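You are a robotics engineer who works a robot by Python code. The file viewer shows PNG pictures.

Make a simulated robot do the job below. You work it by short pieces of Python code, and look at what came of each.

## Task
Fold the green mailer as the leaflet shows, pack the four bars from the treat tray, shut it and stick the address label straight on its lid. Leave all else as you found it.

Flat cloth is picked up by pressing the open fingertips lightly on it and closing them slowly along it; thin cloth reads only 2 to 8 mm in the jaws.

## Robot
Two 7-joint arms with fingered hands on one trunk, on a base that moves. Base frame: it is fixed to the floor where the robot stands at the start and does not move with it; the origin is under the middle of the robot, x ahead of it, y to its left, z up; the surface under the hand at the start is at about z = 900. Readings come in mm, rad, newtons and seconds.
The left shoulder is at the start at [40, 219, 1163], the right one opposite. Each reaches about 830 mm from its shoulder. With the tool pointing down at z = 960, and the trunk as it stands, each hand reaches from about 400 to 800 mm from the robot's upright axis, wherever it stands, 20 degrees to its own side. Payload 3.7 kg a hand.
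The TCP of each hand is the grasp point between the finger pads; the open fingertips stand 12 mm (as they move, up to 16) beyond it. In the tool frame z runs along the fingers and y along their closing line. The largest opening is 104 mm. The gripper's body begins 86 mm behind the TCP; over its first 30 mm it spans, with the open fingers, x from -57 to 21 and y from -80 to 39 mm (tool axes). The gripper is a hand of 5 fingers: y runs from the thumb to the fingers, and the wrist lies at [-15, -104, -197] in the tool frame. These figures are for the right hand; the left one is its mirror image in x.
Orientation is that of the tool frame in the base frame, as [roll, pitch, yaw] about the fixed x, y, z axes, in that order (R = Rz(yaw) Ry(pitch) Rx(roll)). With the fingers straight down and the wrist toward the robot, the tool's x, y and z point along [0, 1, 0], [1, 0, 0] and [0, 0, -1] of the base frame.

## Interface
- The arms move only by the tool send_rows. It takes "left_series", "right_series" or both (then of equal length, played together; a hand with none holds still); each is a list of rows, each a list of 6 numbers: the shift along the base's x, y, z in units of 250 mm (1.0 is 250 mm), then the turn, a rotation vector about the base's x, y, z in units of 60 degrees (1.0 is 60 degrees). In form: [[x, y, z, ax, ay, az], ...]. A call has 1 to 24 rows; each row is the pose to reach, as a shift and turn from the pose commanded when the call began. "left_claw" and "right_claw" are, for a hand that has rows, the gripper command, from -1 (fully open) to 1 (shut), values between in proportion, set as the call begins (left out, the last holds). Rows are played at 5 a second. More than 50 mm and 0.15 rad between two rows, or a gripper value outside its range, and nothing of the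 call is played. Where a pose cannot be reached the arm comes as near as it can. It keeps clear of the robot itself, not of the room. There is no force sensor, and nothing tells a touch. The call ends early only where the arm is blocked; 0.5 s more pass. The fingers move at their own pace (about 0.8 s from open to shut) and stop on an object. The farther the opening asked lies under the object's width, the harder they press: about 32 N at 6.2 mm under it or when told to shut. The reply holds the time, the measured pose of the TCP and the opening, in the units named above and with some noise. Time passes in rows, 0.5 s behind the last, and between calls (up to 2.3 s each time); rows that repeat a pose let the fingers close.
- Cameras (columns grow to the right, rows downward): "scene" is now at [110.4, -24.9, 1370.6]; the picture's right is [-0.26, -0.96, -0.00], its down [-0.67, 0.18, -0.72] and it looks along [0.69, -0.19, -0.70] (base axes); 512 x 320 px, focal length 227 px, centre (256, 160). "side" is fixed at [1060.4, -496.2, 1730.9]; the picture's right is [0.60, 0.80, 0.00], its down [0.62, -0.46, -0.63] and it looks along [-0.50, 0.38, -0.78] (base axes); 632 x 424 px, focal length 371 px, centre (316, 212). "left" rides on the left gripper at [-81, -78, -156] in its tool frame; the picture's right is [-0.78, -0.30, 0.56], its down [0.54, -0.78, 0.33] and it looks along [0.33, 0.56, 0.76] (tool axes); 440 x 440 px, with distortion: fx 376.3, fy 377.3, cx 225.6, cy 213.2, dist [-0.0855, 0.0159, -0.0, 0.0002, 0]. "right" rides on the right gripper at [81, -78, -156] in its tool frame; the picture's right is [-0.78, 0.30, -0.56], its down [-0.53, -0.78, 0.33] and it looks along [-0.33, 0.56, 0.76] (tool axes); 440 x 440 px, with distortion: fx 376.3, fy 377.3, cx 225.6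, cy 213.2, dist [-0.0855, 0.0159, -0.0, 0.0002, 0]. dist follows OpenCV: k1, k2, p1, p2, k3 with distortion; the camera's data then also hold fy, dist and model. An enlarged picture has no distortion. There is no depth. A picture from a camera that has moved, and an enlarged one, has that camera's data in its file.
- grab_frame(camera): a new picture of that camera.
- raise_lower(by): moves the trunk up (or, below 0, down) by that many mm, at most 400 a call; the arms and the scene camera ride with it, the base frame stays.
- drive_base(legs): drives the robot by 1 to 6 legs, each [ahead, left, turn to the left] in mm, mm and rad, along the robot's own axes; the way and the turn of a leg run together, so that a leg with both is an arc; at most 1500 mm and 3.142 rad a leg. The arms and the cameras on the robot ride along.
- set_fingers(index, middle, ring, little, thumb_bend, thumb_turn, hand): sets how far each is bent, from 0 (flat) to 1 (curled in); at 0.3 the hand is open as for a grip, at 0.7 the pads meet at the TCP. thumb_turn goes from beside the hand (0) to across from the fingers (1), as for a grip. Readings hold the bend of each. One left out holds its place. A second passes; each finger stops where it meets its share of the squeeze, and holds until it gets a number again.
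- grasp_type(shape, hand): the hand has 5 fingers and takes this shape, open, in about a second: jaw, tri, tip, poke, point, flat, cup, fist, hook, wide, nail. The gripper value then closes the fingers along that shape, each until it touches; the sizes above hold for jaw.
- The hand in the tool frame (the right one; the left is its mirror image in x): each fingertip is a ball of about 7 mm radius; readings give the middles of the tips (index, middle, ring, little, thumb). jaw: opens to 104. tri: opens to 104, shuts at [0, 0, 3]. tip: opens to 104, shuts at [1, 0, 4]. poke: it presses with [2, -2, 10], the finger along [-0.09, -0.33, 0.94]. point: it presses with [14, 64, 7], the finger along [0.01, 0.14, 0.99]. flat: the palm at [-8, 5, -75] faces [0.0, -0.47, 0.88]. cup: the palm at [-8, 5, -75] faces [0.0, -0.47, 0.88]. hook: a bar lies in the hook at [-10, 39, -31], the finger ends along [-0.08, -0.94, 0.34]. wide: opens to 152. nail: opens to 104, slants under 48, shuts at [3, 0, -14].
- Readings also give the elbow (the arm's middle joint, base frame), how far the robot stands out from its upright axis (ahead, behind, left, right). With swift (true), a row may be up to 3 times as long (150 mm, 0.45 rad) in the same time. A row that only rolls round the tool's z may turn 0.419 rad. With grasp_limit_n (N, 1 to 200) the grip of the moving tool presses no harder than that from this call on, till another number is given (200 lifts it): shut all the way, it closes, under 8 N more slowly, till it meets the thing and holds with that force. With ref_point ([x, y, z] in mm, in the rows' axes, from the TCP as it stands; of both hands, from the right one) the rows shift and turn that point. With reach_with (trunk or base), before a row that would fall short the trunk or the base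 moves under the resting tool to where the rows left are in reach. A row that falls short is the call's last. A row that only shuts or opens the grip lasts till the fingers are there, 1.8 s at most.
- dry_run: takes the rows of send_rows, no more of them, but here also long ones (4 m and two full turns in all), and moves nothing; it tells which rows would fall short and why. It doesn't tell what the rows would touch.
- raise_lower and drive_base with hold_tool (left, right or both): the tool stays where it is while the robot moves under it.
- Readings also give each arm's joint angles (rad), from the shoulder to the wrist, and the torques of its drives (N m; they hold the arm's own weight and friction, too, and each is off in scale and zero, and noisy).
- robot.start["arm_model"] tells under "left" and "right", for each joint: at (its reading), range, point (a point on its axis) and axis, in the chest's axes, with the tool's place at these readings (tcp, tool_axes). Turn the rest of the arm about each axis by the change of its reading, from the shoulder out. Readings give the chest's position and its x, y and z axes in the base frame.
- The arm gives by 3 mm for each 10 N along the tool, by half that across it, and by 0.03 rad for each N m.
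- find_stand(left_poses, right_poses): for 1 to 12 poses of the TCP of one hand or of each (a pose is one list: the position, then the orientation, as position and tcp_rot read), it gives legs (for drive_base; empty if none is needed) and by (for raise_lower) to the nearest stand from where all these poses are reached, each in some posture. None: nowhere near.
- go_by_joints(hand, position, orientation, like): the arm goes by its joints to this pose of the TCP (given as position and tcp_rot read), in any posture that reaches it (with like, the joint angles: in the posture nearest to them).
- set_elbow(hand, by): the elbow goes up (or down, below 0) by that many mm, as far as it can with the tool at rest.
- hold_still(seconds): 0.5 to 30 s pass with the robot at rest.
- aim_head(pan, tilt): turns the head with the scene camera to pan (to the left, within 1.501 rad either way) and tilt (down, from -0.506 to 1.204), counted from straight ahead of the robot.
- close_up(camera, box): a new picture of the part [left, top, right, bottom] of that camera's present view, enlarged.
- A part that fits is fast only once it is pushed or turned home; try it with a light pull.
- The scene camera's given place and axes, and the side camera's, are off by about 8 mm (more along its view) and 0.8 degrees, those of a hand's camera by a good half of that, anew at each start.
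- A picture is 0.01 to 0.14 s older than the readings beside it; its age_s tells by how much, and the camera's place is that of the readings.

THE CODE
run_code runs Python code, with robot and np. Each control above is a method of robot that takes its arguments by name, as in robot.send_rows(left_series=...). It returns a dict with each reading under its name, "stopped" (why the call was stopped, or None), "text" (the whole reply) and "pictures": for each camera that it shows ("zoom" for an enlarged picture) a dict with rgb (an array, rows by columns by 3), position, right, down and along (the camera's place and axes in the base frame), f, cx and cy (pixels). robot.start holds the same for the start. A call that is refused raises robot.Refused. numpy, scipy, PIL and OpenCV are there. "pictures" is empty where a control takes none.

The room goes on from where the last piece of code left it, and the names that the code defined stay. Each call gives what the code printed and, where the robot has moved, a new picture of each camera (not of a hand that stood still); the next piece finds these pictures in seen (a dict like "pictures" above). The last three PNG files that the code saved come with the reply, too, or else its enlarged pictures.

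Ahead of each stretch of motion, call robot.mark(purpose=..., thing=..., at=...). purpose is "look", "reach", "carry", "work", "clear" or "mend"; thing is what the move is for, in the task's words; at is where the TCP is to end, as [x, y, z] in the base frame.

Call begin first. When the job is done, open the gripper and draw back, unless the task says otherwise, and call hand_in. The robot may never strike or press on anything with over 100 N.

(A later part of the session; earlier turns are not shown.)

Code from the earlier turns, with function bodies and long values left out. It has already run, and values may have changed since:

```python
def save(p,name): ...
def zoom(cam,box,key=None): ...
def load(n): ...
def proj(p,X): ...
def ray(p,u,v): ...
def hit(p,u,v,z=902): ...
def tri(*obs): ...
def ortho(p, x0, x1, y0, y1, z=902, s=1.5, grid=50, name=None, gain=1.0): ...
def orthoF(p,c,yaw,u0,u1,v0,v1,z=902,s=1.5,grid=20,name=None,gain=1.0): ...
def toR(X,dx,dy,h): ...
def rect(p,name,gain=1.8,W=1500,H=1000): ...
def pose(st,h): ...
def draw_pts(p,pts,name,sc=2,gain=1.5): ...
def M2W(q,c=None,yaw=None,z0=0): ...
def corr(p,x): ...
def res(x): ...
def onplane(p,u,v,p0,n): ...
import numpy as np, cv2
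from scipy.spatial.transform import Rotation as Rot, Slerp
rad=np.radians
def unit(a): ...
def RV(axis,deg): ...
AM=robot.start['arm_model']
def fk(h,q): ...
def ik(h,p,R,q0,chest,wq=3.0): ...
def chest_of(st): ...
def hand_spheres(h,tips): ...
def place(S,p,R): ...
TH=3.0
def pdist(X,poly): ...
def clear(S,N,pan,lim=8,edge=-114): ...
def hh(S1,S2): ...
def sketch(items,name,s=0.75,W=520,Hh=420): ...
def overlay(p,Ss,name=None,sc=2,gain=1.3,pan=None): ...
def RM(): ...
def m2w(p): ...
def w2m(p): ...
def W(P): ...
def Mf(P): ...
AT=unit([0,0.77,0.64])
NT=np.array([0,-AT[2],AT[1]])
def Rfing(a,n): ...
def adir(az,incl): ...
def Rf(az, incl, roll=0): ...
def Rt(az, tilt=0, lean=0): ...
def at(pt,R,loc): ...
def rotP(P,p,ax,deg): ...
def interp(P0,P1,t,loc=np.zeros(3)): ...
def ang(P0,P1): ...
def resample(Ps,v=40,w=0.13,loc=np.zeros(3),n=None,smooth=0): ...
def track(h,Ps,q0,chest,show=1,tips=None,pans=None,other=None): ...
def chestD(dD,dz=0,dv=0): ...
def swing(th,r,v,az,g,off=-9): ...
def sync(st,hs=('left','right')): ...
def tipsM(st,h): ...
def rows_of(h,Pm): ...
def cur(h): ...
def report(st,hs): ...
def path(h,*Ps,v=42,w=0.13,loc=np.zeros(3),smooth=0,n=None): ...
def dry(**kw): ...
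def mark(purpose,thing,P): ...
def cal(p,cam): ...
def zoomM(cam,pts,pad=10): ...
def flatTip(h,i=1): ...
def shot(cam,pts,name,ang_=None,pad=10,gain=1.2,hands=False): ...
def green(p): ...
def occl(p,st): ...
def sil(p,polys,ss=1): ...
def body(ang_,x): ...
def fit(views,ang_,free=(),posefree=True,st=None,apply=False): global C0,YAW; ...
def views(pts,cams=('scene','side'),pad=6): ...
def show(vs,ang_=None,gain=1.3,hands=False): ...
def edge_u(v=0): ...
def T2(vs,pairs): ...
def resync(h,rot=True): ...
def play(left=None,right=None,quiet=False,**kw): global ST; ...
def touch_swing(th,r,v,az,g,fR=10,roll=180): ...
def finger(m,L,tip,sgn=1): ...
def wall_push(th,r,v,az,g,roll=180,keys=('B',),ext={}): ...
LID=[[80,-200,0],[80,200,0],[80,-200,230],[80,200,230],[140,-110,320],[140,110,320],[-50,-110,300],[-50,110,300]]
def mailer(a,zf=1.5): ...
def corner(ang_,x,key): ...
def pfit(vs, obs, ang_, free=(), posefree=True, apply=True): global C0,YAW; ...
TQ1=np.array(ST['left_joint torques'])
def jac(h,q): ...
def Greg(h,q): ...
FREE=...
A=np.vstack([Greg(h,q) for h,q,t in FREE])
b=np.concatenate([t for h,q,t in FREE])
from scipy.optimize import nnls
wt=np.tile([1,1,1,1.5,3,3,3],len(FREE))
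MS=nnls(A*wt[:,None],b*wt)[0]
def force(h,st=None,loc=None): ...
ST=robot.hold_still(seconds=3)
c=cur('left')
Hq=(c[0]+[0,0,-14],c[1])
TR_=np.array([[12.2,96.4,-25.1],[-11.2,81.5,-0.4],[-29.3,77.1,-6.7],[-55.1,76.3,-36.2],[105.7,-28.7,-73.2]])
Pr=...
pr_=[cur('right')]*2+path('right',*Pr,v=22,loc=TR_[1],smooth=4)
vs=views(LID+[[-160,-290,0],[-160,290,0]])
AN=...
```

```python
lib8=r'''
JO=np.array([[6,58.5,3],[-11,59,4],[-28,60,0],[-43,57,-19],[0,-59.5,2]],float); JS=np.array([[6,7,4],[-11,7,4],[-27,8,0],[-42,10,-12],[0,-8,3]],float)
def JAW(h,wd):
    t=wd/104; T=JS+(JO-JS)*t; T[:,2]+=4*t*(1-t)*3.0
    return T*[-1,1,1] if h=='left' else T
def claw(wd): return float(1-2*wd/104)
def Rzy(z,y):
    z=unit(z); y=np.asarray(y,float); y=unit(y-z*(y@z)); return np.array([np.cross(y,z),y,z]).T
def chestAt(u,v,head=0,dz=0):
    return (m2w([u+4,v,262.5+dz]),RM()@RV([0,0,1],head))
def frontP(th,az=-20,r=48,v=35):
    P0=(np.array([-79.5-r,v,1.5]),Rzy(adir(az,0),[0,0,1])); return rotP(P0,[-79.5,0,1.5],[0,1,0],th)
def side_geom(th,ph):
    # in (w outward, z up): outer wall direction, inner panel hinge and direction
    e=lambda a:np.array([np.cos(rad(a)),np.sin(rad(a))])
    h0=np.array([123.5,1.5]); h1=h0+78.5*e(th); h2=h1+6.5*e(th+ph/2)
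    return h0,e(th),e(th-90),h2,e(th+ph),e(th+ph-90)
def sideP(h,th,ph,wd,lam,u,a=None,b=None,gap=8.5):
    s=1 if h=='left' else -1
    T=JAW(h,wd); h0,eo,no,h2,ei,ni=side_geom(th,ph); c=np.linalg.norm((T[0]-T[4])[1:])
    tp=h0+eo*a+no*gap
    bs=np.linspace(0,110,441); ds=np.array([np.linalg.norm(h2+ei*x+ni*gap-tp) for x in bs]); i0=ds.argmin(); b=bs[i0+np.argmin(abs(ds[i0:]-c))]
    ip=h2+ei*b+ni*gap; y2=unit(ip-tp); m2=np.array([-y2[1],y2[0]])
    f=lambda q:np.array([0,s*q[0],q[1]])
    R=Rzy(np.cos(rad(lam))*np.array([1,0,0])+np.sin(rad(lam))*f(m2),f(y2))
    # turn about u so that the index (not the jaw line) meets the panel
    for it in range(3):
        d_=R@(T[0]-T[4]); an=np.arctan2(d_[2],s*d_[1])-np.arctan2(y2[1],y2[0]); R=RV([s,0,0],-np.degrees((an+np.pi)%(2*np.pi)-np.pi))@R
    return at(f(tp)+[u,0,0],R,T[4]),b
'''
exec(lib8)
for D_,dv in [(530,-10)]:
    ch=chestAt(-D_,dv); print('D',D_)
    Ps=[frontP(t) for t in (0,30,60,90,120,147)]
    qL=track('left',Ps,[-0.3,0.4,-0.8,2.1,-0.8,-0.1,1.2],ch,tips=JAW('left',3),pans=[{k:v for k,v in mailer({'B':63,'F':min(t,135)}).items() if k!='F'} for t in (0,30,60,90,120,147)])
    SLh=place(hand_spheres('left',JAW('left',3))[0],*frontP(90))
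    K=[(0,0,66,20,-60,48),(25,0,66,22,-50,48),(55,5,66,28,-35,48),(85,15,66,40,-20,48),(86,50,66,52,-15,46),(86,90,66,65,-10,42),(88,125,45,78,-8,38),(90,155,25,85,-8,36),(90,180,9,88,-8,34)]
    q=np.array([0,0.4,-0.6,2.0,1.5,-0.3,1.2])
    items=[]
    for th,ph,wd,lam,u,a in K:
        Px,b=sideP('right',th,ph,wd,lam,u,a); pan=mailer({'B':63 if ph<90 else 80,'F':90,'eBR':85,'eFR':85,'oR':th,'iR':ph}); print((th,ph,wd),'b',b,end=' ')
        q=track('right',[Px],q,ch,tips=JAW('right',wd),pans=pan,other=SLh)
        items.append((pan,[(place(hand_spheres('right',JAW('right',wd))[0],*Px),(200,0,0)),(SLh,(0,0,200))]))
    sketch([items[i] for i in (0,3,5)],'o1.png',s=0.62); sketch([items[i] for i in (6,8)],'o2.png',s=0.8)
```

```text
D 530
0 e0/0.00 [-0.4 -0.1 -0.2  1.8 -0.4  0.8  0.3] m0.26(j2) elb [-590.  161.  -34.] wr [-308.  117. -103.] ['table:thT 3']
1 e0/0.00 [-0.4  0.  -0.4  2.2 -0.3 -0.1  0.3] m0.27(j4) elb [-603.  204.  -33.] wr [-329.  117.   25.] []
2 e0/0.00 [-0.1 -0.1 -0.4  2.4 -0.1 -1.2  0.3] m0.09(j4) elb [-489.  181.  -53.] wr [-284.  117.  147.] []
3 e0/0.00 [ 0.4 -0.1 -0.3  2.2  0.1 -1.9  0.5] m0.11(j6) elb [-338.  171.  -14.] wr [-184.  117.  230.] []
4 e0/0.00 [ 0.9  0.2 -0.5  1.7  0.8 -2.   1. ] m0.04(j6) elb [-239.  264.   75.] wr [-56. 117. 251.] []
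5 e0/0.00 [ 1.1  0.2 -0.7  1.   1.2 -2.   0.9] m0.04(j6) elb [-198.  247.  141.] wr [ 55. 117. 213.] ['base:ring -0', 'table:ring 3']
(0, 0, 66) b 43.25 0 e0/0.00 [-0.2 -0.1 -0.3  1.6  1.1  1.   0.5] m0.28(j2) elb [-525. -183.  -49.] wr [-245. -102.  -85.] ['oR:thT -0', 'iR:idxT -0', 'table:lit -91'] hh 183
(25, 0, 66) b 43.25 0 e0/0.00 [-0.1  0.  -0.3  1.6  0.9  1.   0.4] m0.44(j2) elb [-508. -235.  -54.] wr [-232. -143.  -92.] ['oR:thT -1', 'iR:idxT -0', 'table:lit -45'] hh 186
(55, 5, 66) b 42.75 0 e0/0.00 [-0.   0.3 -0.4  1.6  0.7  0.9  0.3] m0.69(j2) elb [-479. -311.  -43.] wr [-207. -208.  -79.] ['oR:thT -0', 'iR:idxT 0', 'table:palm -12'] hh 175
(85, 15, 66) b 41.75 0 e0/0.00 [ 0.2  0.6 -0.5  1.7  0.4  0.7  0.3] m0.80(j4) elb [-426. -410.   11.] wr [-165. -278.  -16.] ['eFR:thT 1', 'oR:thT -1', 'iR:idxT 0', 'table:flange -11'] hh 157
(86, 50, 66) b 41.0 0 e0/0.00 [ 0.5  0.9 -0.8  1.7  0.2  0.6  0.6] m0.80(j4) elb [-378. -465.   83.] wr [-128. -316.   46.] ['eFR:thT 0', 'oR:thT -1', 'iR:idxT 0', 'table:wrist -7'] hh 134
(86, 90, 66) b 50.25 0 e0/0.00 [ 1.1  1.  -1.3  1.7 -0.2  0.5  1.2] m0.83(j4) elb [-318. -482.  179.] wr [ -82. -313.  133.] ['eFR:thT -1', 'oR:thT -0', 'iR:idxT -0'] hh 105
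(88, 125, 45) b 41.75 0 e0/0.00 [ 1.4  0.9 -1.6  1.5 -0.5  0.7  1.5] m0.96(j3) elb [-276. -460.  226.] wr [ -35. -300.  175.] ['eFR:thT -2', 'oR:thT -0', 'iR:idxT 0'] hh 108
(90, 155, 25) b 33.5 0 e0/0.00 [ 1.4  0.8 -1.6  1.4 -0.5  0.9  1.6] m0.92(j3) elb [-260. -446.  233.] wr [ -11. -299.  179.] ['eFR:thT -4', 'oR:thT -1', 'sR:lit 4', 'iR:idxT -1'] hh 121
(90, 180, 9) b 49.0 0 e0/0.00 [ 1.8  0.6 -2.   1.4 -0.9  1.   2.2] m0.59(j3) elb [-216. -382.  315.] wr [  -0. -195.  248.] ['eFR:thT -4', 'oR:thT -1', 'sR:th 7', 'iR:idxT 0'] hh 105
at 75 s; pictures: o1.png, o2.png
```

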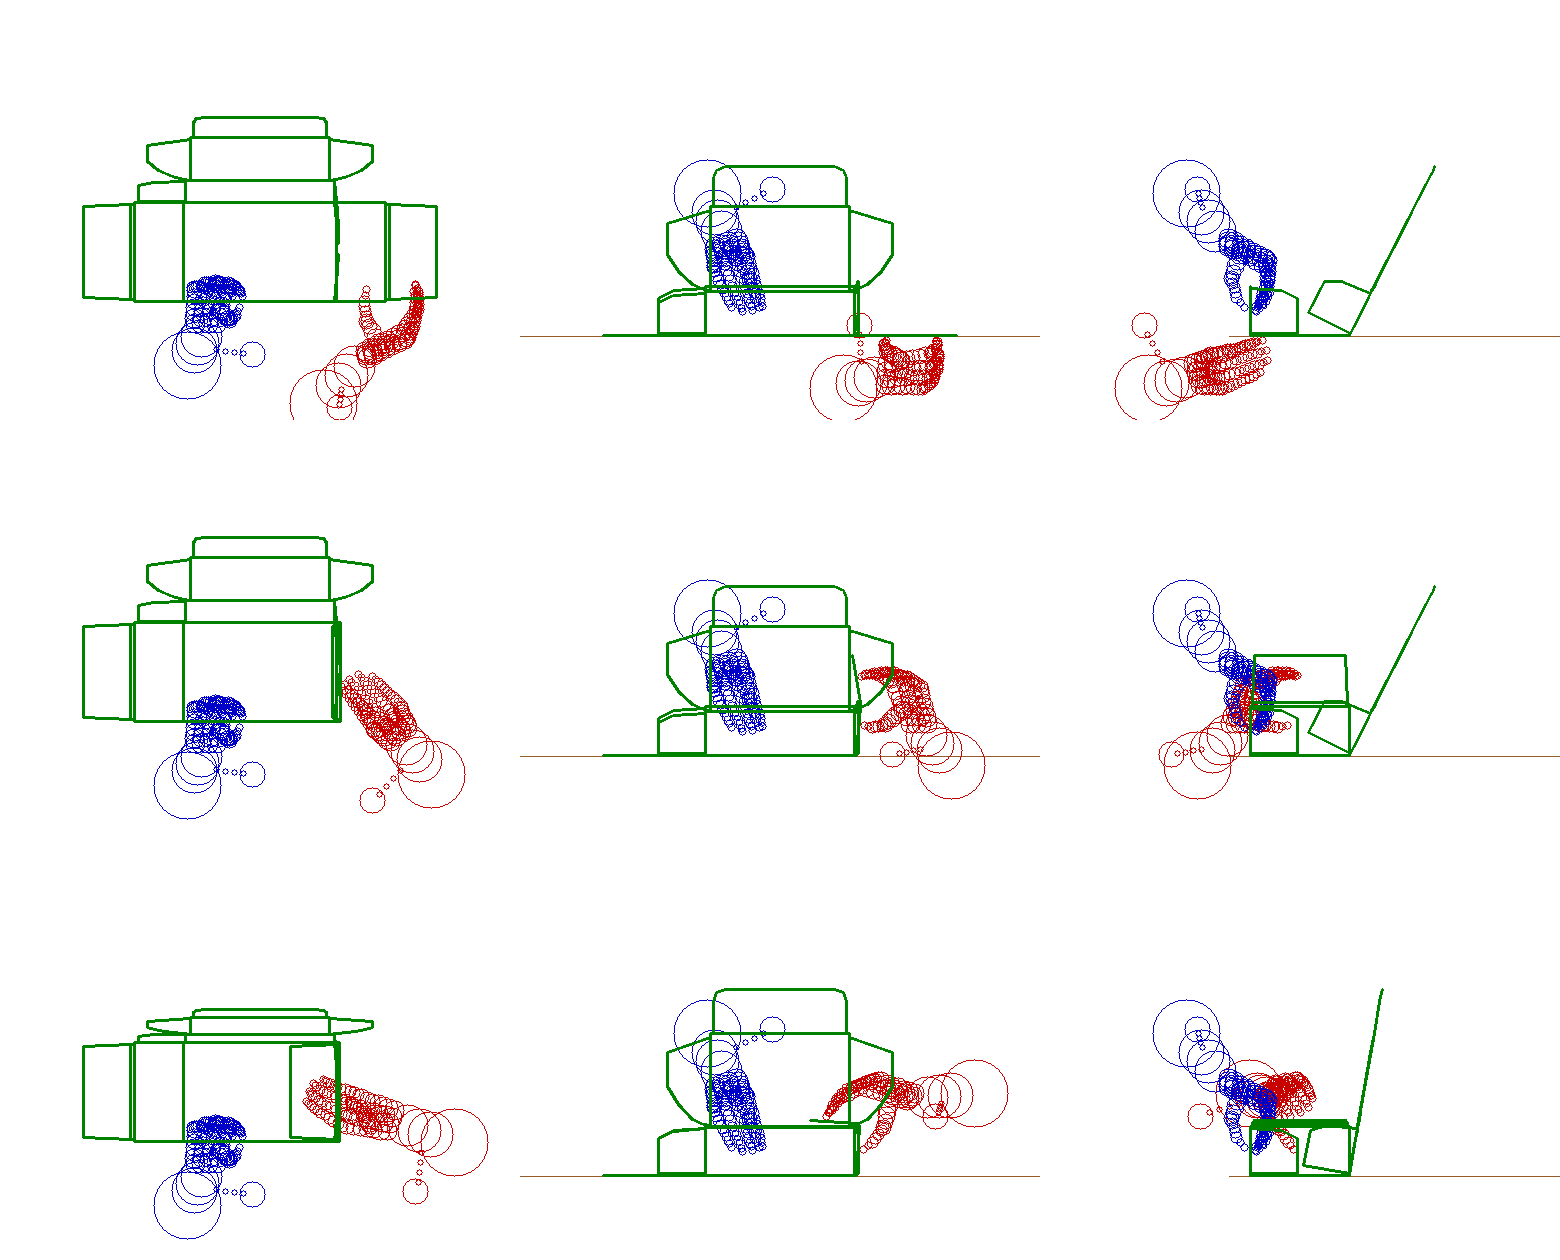

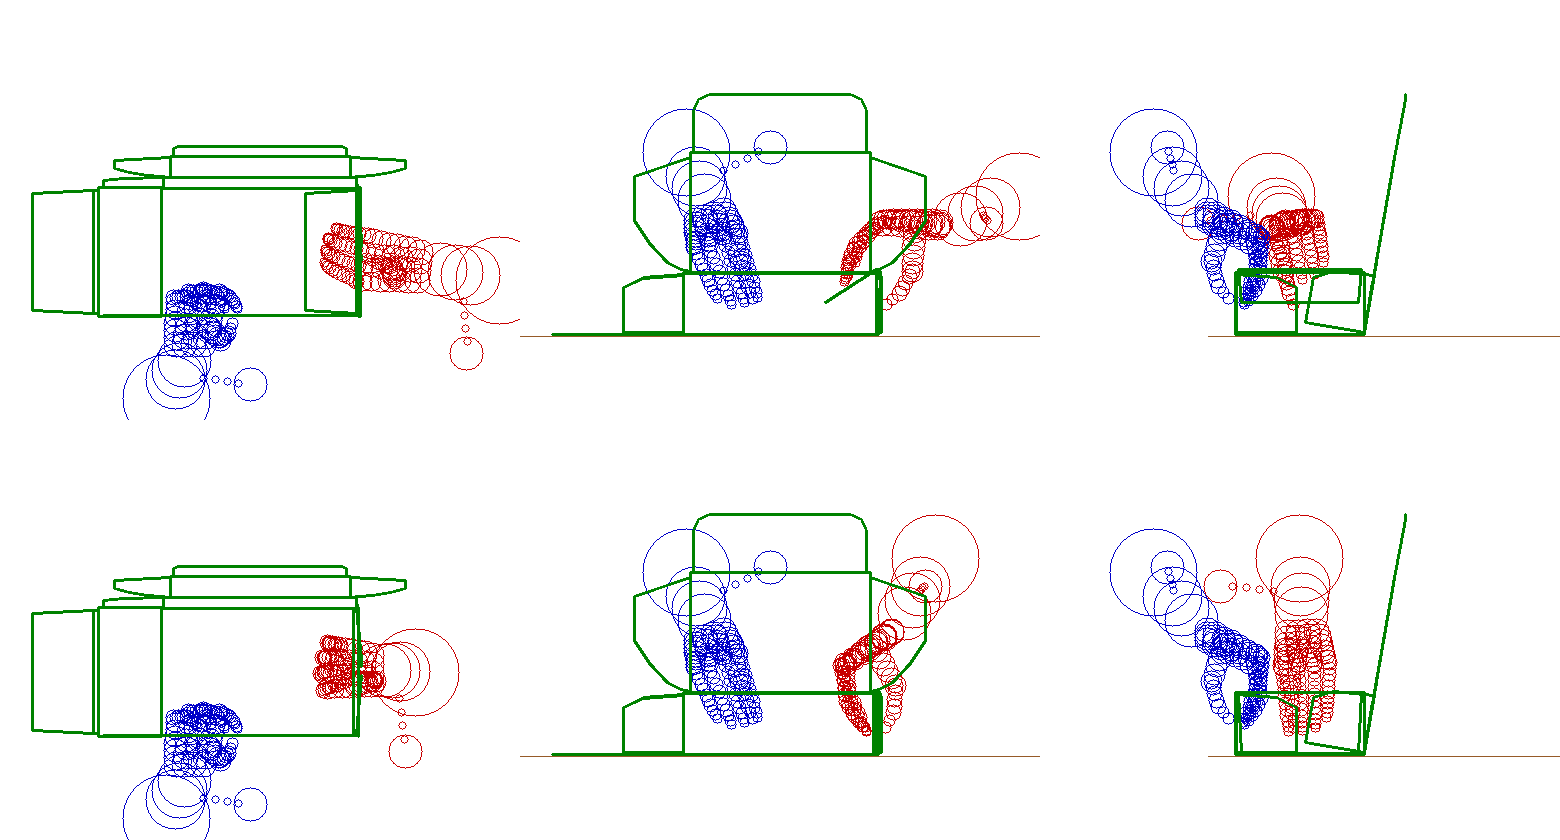

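```python
lib9=r'''
def clear(S,N,pan,lim=8):
    out=[]
    for k,poly in pan.items():
        d=pdist(S[:,:3],poly)-S[:,3]-TH/2; i=d.argmin()
        if d[i]<lim: out.append('%s:%s %.0f'%(k,N[i],d[i]))
    e0=edge_u(0); sl=(edge_u(100)-e0)/100; du=(S[:,0]-(e0+sl*S[:,1]))/np.hypot(1,sl)
    dz=np.where(du>0,S[:,2],np.hypot(du,np.maximum(S[:,2],0)))-S[:,3]; i=dz.argmin()
    if dz[i]<lim: out.append('table:%s %.0f'%(N[i],dz[i]))
    return out
def ear_pt(e,s,wall,beta,r,d,gap=8.5):
    # e: +1 back, -1 front; s: +1 left, -1 right. Point off the ear's outer face
    er=np.array([e*np.cos(rad(wall)),0,np.sin(rad(wall))]); nin=np.array([-e*np.sin(rad(wall)),0,np.cos(rad(wall))]); ov=np.array([0,s,0.])
    t=np.cos(rad(beta))*ov+np.sin(rad(beta))*nin; no=-np.cos(rad(beta))*nin+np.sin(rad(beta))*ov
    return np.array([e*79.5,s*120.5,1.5])+er*r+t*d+no*gap, no
def ear_push(h,tips,i,e,s,wall,beta,r,d,R,ext={}):
    key='e'+('B' if e>0 else 'F')+('L' if s>0 else 'R'); pan=mailer(dict(ext,**{'B' if e>0 else 'F':wall,key:beta}))
    S0,N0=hand_spheres(h,tips)
    for g in np.arange(50,0,-0.5):
        Px=at(ear_pt(e,s,wall,beta,r,d,g)[0],R,tips[i]); S=place(S0,*Px)
        if (pdist(S[:,:3],pan[key])-S[:,3]).min()<1.5: break
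    return Px,pan
'''
exec(lib9)
TL_=np.array(ST['left_fingertips']); SL,NL=hand_spheres('left',TL_); TR_=np.array(ST['right_fingertips']); print(TR_)
Rq=Rf(-18,24,-4); Hq=at([62,22,10],Rq,TL_[1]); SLh=place(SL,*Hq); print((TL_@Hq[1].T+Hq[0]).round(1))
track('left',[Hq],ST['left_joint angles'],chest_of(ST),tips=TL_,pans=mailer({'B':70,'eBR':135}))
KE=[(63,0,36,55,(88,14,112)),(68,25,34,55,(86,12,108)),(69,55,31,56,(80,10,102)),(65,85,28,57,(72,10,98)),(58,112,26,57,(62,12,96)),(54,135,25,57,(55,14,96))]
R_=[ear_push('right',TR_,2,1,-1,w_,b_,r_,d_,Rf(*o_)) for w_,b_,r_,d_,o_ in KE]; Ps=[x[0] for x in R_]
track('right',Ps,ST['right_joint angles'],chest_of(ST),tips=TR_,pans=[x[1] for x in R_],other=SLh)
for Px in Ps: print((TR_@Px[1].T+Px[0])[:4].round().tolist())
a=cur('right')[1]@AT; print(np.degrees(np.arctan2(a[1],a[0])),-np.degrees(np.arcsin(a[2])),cur('right')[1]@NT)
SR,NR=hand_spheres('right',TR_)
sketch([(R_[i][1],[(place(SR,*Ps[i]),(200,0,0)),(SLh,(0,0,200))]) for i in (0,3,5)],'o1.png',s=0.8)
```

```text
[[ 12.   97.  -23.9]
 [-11.   81.6  -2.2]
 [-28.9  76.2  -7.6]
 [-55.1  76.3 -36.2]
 [105.7 -28.7 -73.2]]
[[ 45.2   3.2  13.3]
 [ 62.   22.   10. ]
 [ 58.9  45.7   9.4]
 [ 41.7  74.4  15.8]
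 [ -4.7 -10.7  26.6]]
0 e0/0.00 [ 0.6  0.8 -1.   2.3  0.3 -1.   0.9] m0.24(j4) elb [-348.  337.   83.] wr [-176.  103.  125.] ['base:ringT -1', 'table:ringT 2']
0 e0/0.00 [ 0.6  0.8 -0.5  1.3  2.3 -1.4  0.5] m0.58(j5) elb [-151. -517.   82.] wr [ 128. -429.   94.] ['eBR:midT -0', 'table:litT -5'] hh 168
1 e0/0.00 [ 0.5  0.8 -0.4  1.5  2.3 -1.3  0.5] m0.58(j5) elb [-177. -532.   72.] wr [  97. -431.   95.] ['eBR:midT -0', 'oR:litT 6', 'table:litT 3'] hh 164
2 e0/0.00 [ 0.3  0.8 -0.2  1.7  2.2 -1.2  0.5] m0.63(j5) elb [-218. -548.   59.] wr [  45. -423.   96.] ['eBR:midT -0', 'oR:litT 7', 'sR:lit 8', 'iR:lit 8'] hh 149
3 e0/0.00 [ 0.1  0.8 -0.2  2.   2.1 -0.9  0.6] m0.55(j4) elb [-247. -557.   53.] wr [  -7. -395.  105.] ['eBR:midT -0'] hh 125
4 e0/0.00 [ 0.1  0.8 -0.3  2.1  1.7 -0.7  0.9] m0.37(j4) elb [-248. -553.   49.] wr [ -47. -351.  119.] ['eBR:midT -0'] hh 102
5 e0/0.00 [ 0.1  0.7 -0.3  2.2  1.2 -0.7  1.3] m0.31(j4) elb [-247. -513.   16.] wr [ -63. -312.  124.] ['eBR:midT -0'] hh 86
[[144.0, -165.0, 56.0], [110.0, -164.0, 44.0], [104.0, -176.0, 29.0], [114.0, -201.0, 2.0]]
[[120.0, -167.0, 66.0], [87.0, -165.0, 53.0], [82.0, -176.0, 37.0], [93.0, -201.0, 10.0]]
[[92.0, -161.0, 77.0], [62.0, -157.0, 59.0], [57.0, -167.0, 43.0], [69.0, -192.0, 17.0]]
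[[75.0, -142.0, 86.0], [46.0, -134.0, 66.0], [41.0, -143.0, 50.0], [52.0, -171.0, 25.0]]
[[76.0, -116.0, 91.0], [50.0, -104.0, 71.0], [44.0, -114.0, 55.0], [49.0, -143.0, 31.0]]
[[87.0, -94.0, 86.0], [62.0, -80.0, 66.0], [54.0, -89.0, 51.0], [56.0, -120.0, 27.0]]
93.62980859643567 13.911205996721236 [-0.82784848  0.08509005  0.55446063]
at 75 s; pictures: o1.png
```

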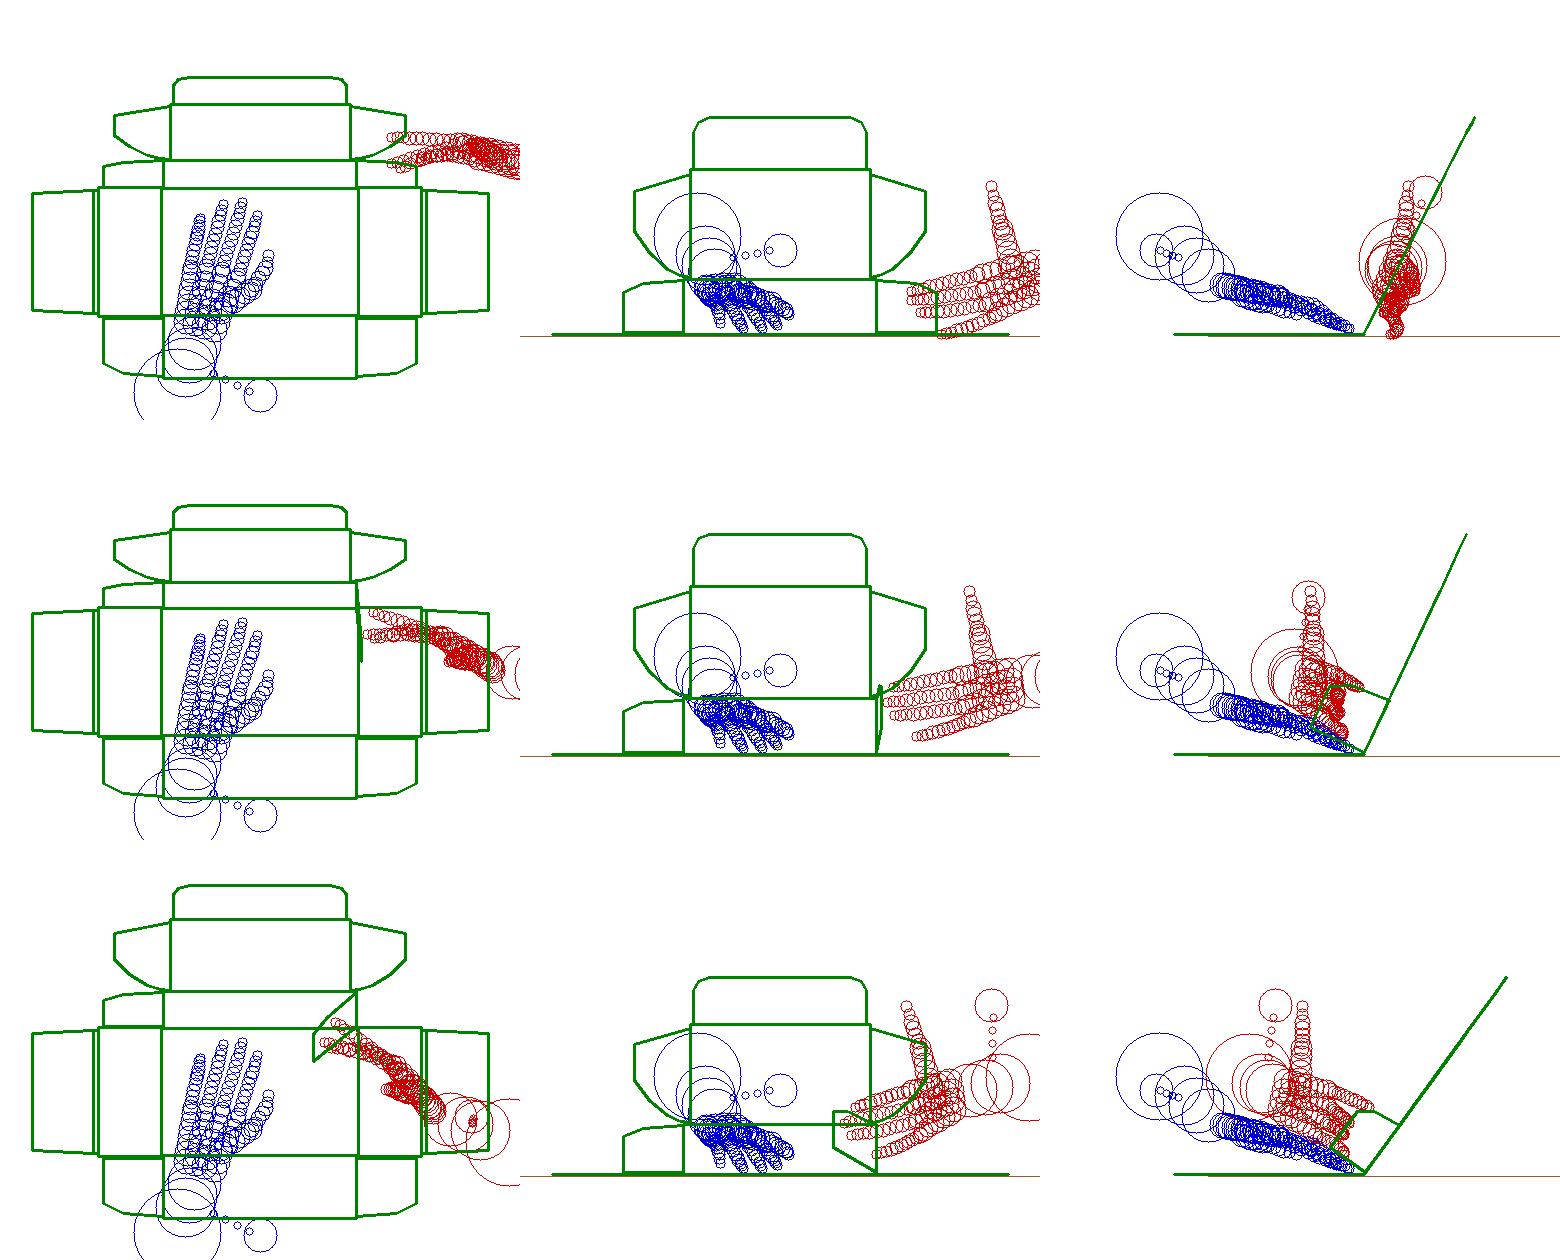

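```python
KE=[(63,0,58,50,(90,10,116)),(68,25,54,52,(87,10,110)),(69,55,46,54,(80,9,104)),(65,85,36,55,(72,9,100)),(59,112,31,56,(62,10,98)),(55,135,29,56,(55,12,98))]
R_=[ear_push('right',TR_,1,1,-1,w_,b_,r_,d_,Rf(*o_)) for w_,b_,r_,d_,o_ in KE]; Ps=[x[0] for x in R_]
track('right',Ps,ST['right_joint angles'],chest_of(ST),tips=TR_,pans=[x[1] for x in R_],other=SLh)
c=cur('left'); Hq0=at([60,20,26],Rq,TL_[1]); Hq=at([62,22,-1],Rq,TL_[1])
pl_=path('left',(c[0]+[-3,0,24],c[1]),Hq0,v=30,loc=TL_[1],smooth=3)+resample([Hq0,Hq],v=14)
Ppre=(Ps[0][0]+[14,0,-2],Ps[0][1])
pr_=path('right',Ppre,n=len(pl_),loc=TR_[1])
mark('reach','mailer back right ear',Ppre)
play(left=pl_,right=pr_)
mark('work','mailer back right ear, fold it in',Ps[-1])
pr_=path('right',*Ps,v=22,w=0.13,loc=TR_[1],smooth=3); print(len(pr_))
play(right=pr_)
BX=[[-160,-290,0],[-160,290,0],[100,-290,0],[100,290,0],[200,-180,200],[200,180,200]]
vs=views(BX); show(vs,{'B':55,'eBR':135},gain=1.5)
```

```text
0 e0/0.00 [ 0.6  0.7 -0.5  1.2  2.3 -1.5  0.5] m0.52(j6) elb [-145. -507.   78.] wr [ 140. -437.   79.] ['eBR:midT -0', 'table:lit -3'] hh 176
1 e0/0.00 [ 0.5  0.8 -0.3  1.5  2.3 -1.4  0.5] m0.55(j5) elb [-178. -530.   68.] wr [ 100. -438.   89.] ['eBR:midT -1', 'oR:litT 7', 'table:lit 6'] hh 170
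2 e0/0.00 [ 0.2  0.8 -0.2  1.7  2.2 -1.2  0.5] m0.62(j5) elb [-224. -546.   53.] wr [  42. -425.   89.] ['eBR:midT -0', 'oR:litT 5', 'sR:lit 5', 'iR:lit 6', 'table:litT 8'] hh 149
3 e0/0.00 [ 0.1  0.8 -0.2  1.9  2.1 -0.9  0.6] m0.58(j4) elb [-254. -549.   43.] wr [  -8. -395.   90.] ['eBR:midT -0', 'oR:litT 4', 'table:litT 7'] hh 121
4 e0/0.00 [ 0.   0.8 -0.3  2.1  1.8 -0.7  0.8] m0.40(j4) elb [-264. -547.   37.] wr [ -49. -355.   95.] ['eBR:midT -0', 'oR:litT 5', 'table:litT 8'] hh 99
5 e0/0.00 [ 0.1  0.7 -0.3  2.2  1.3 -0.6  1.1] m0.34(j4) elb [-268. -516.   11.] wr [ -67. -320.   99.] ['base:litT 1', 'eBR:midT -0', 'oR:litT 1', 'table:litT 4'] hh 84
left tcp [-34.5  35.7 -43.2] dev [ 0.5 -0.   3.5] rot [ 0.1 -1.4 -0.3] w 0.0 q [ 0.56  0.85 -1.04  2.28  0.29 -1.    0.87] elb [-353.  341.   82.]
   tips [[44.3, 3.0, 9.0], [62.5, 20.4, 8.4], [58.9, 44.8, 9.5], [41.2, 73.9, 10.2], [-6.0, -10.9, 19.8]] bend [0.0, 0.0, 0.0, 0.01, 0.32, 0.0]
right tcp [  82.1 -225.2   90.3] dev [-1.7 -0.1 -0.7] rot [ 0.3 -0.2  0.1] w 149.4 q [ 0.67  0.74 -0.52  1.17  2.38 -1.49  0.5 ] elb [-131. -504.   84.]
   tips [[159.6, -170.7, 56.4], [125.7, -170.3, 47.0], [118.6, -180.6, 32.1], [126.4, -204.9, 4.7], [162.4, -279.6, 179.4]] bend [0.0, 0.17, 0.17, 0.02, 0.35, 0.14]
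10
right tcp [ -17.3 -103.6   82.8] dev [-1.7 -0.7  0.8] rot [0.2 0.  0.2] w 149.4 q [ 0.39  1.04 -0.83  2.19  1.24 -0.18  1.47] elb [-204. -582.  108.]
   tips [[82.6, -102.2, 71.1], [47.8, -84.1, 48.0], [49.3, -94.7, 34.7], [49.3, -125.5, 12.9], [-0.9, -172.1, 194.1]] bend [0.0, 0.2, 0.17, 0.01, 0.35, 0.14]
at 80 s; pictures: scene, right, left, side, o1.png, o2.png
```

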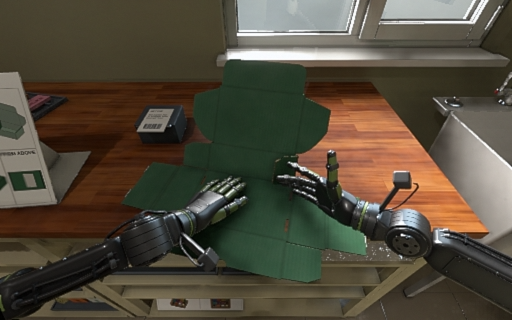

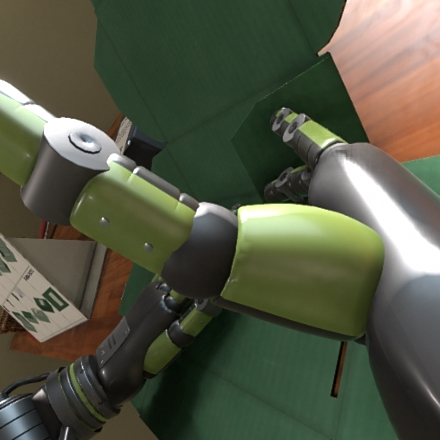

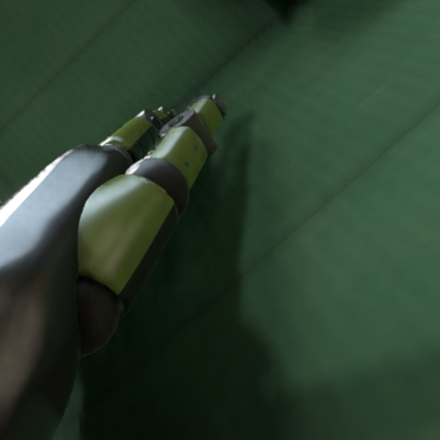

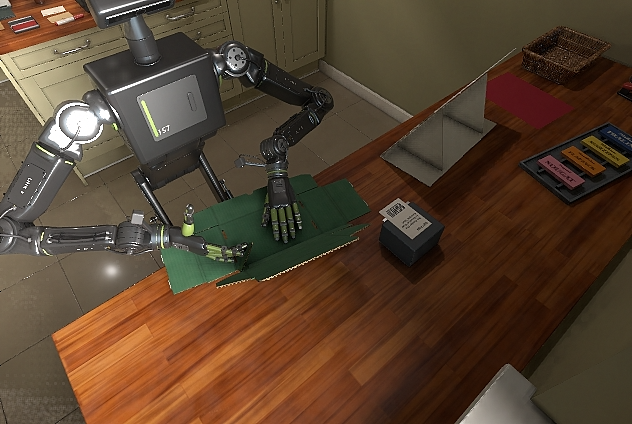

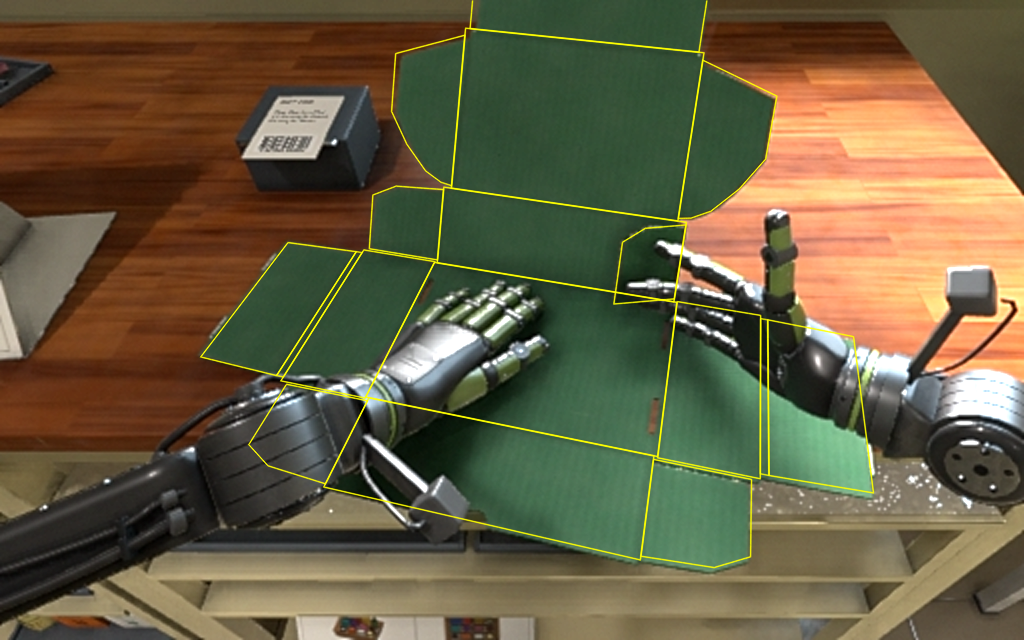

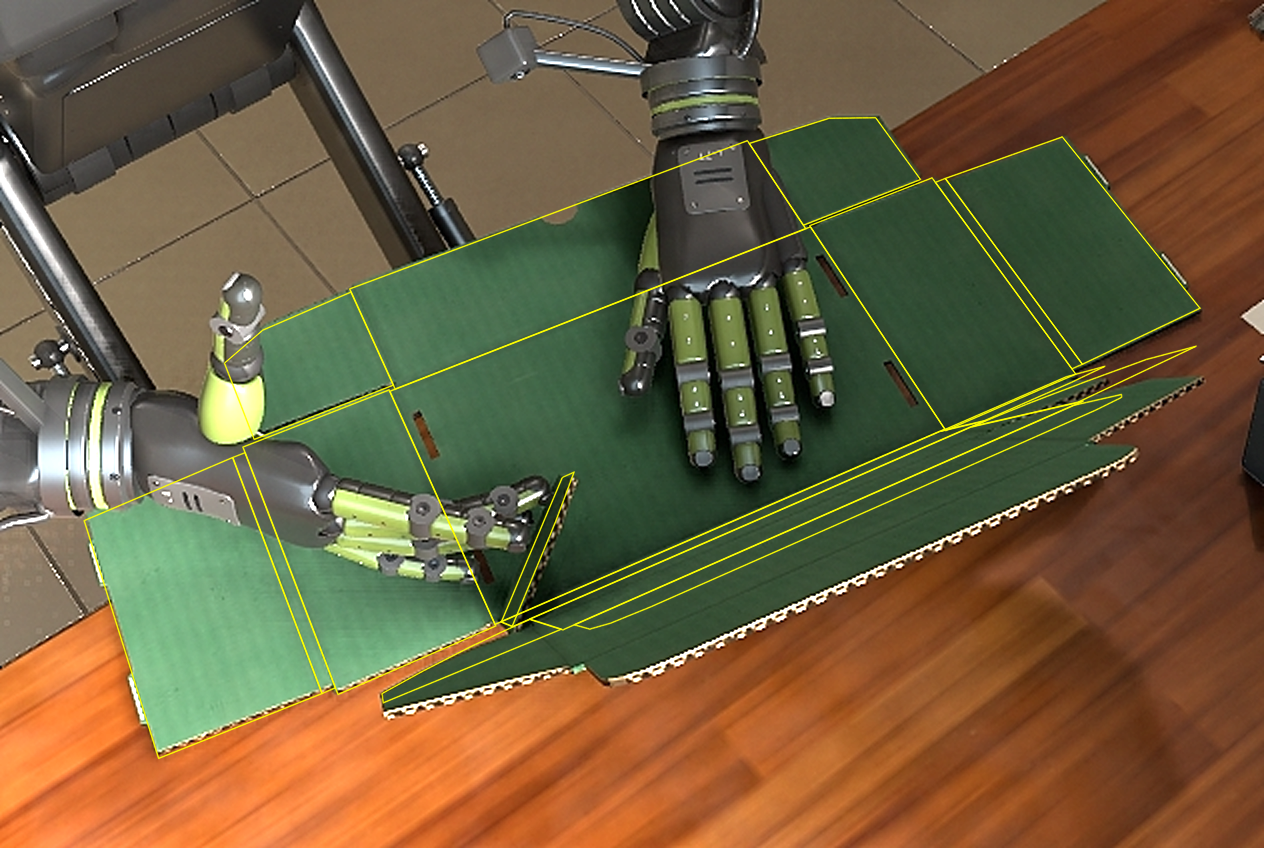

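```python
c=cur('right'); Px=(c[0]+[6,9,-1],c[1])
play(right=path('right',Px,v=6),quiet=True)
vs=views([[0,-130,0],[120,-40,90],[0,-40,0],[120,-130,90]],pad=15); show(vs,{'B':50,'eBR':140},gain=1.6); print(tipsM(ST,'right').round(1))
Pq=at([25,-125,55],Rf(62,10,98),TR_[1]); Pz=at([-20,-215,75],Rf(62,14,95),TR_[1])
mark('clear','mailer back right ear',Pz)
play(right=path('right',Pq,Pz,v=26,loc=TR_[1],smooth=3))
v2=views(BX); overlay(v2[1],[],'o3.png',pan=[m2w(x) for x in mailer({'B':62,'eBR':67}).values()],gain=1.5);
```

```text
[[  91.2  -92.5   69.7]
 [  58.7  -76.5   44. ]
 [  58.1  -84.9   32.9]
 [  57.8 -115.9   11.5]
 [   7.6 -162.4  192.7]]
right tcp [ -94.3 -240.4  105.2] dev [-1.6 -0.9  0.2] rot [0.3 0.1 0.2] w 149.4 q [-0.76  1.12  0.43  2.31  2.36 -0.63  0.35] elb [-350. -636.  158.]
   tips [[4.9, -226.2, 95.6], [-22.8, -215.5, 75.2], [-25.8, -224.0, 58.5], [-23.4, -256.9, 38.1], [-72.2, -300.2, 220.5]] bend [0.0, 0.17, 0.17, 0.01, 0.35, 0.14]
at 83 s; pictures: scene, right, side, o1.png, o2.png, o3.png
```

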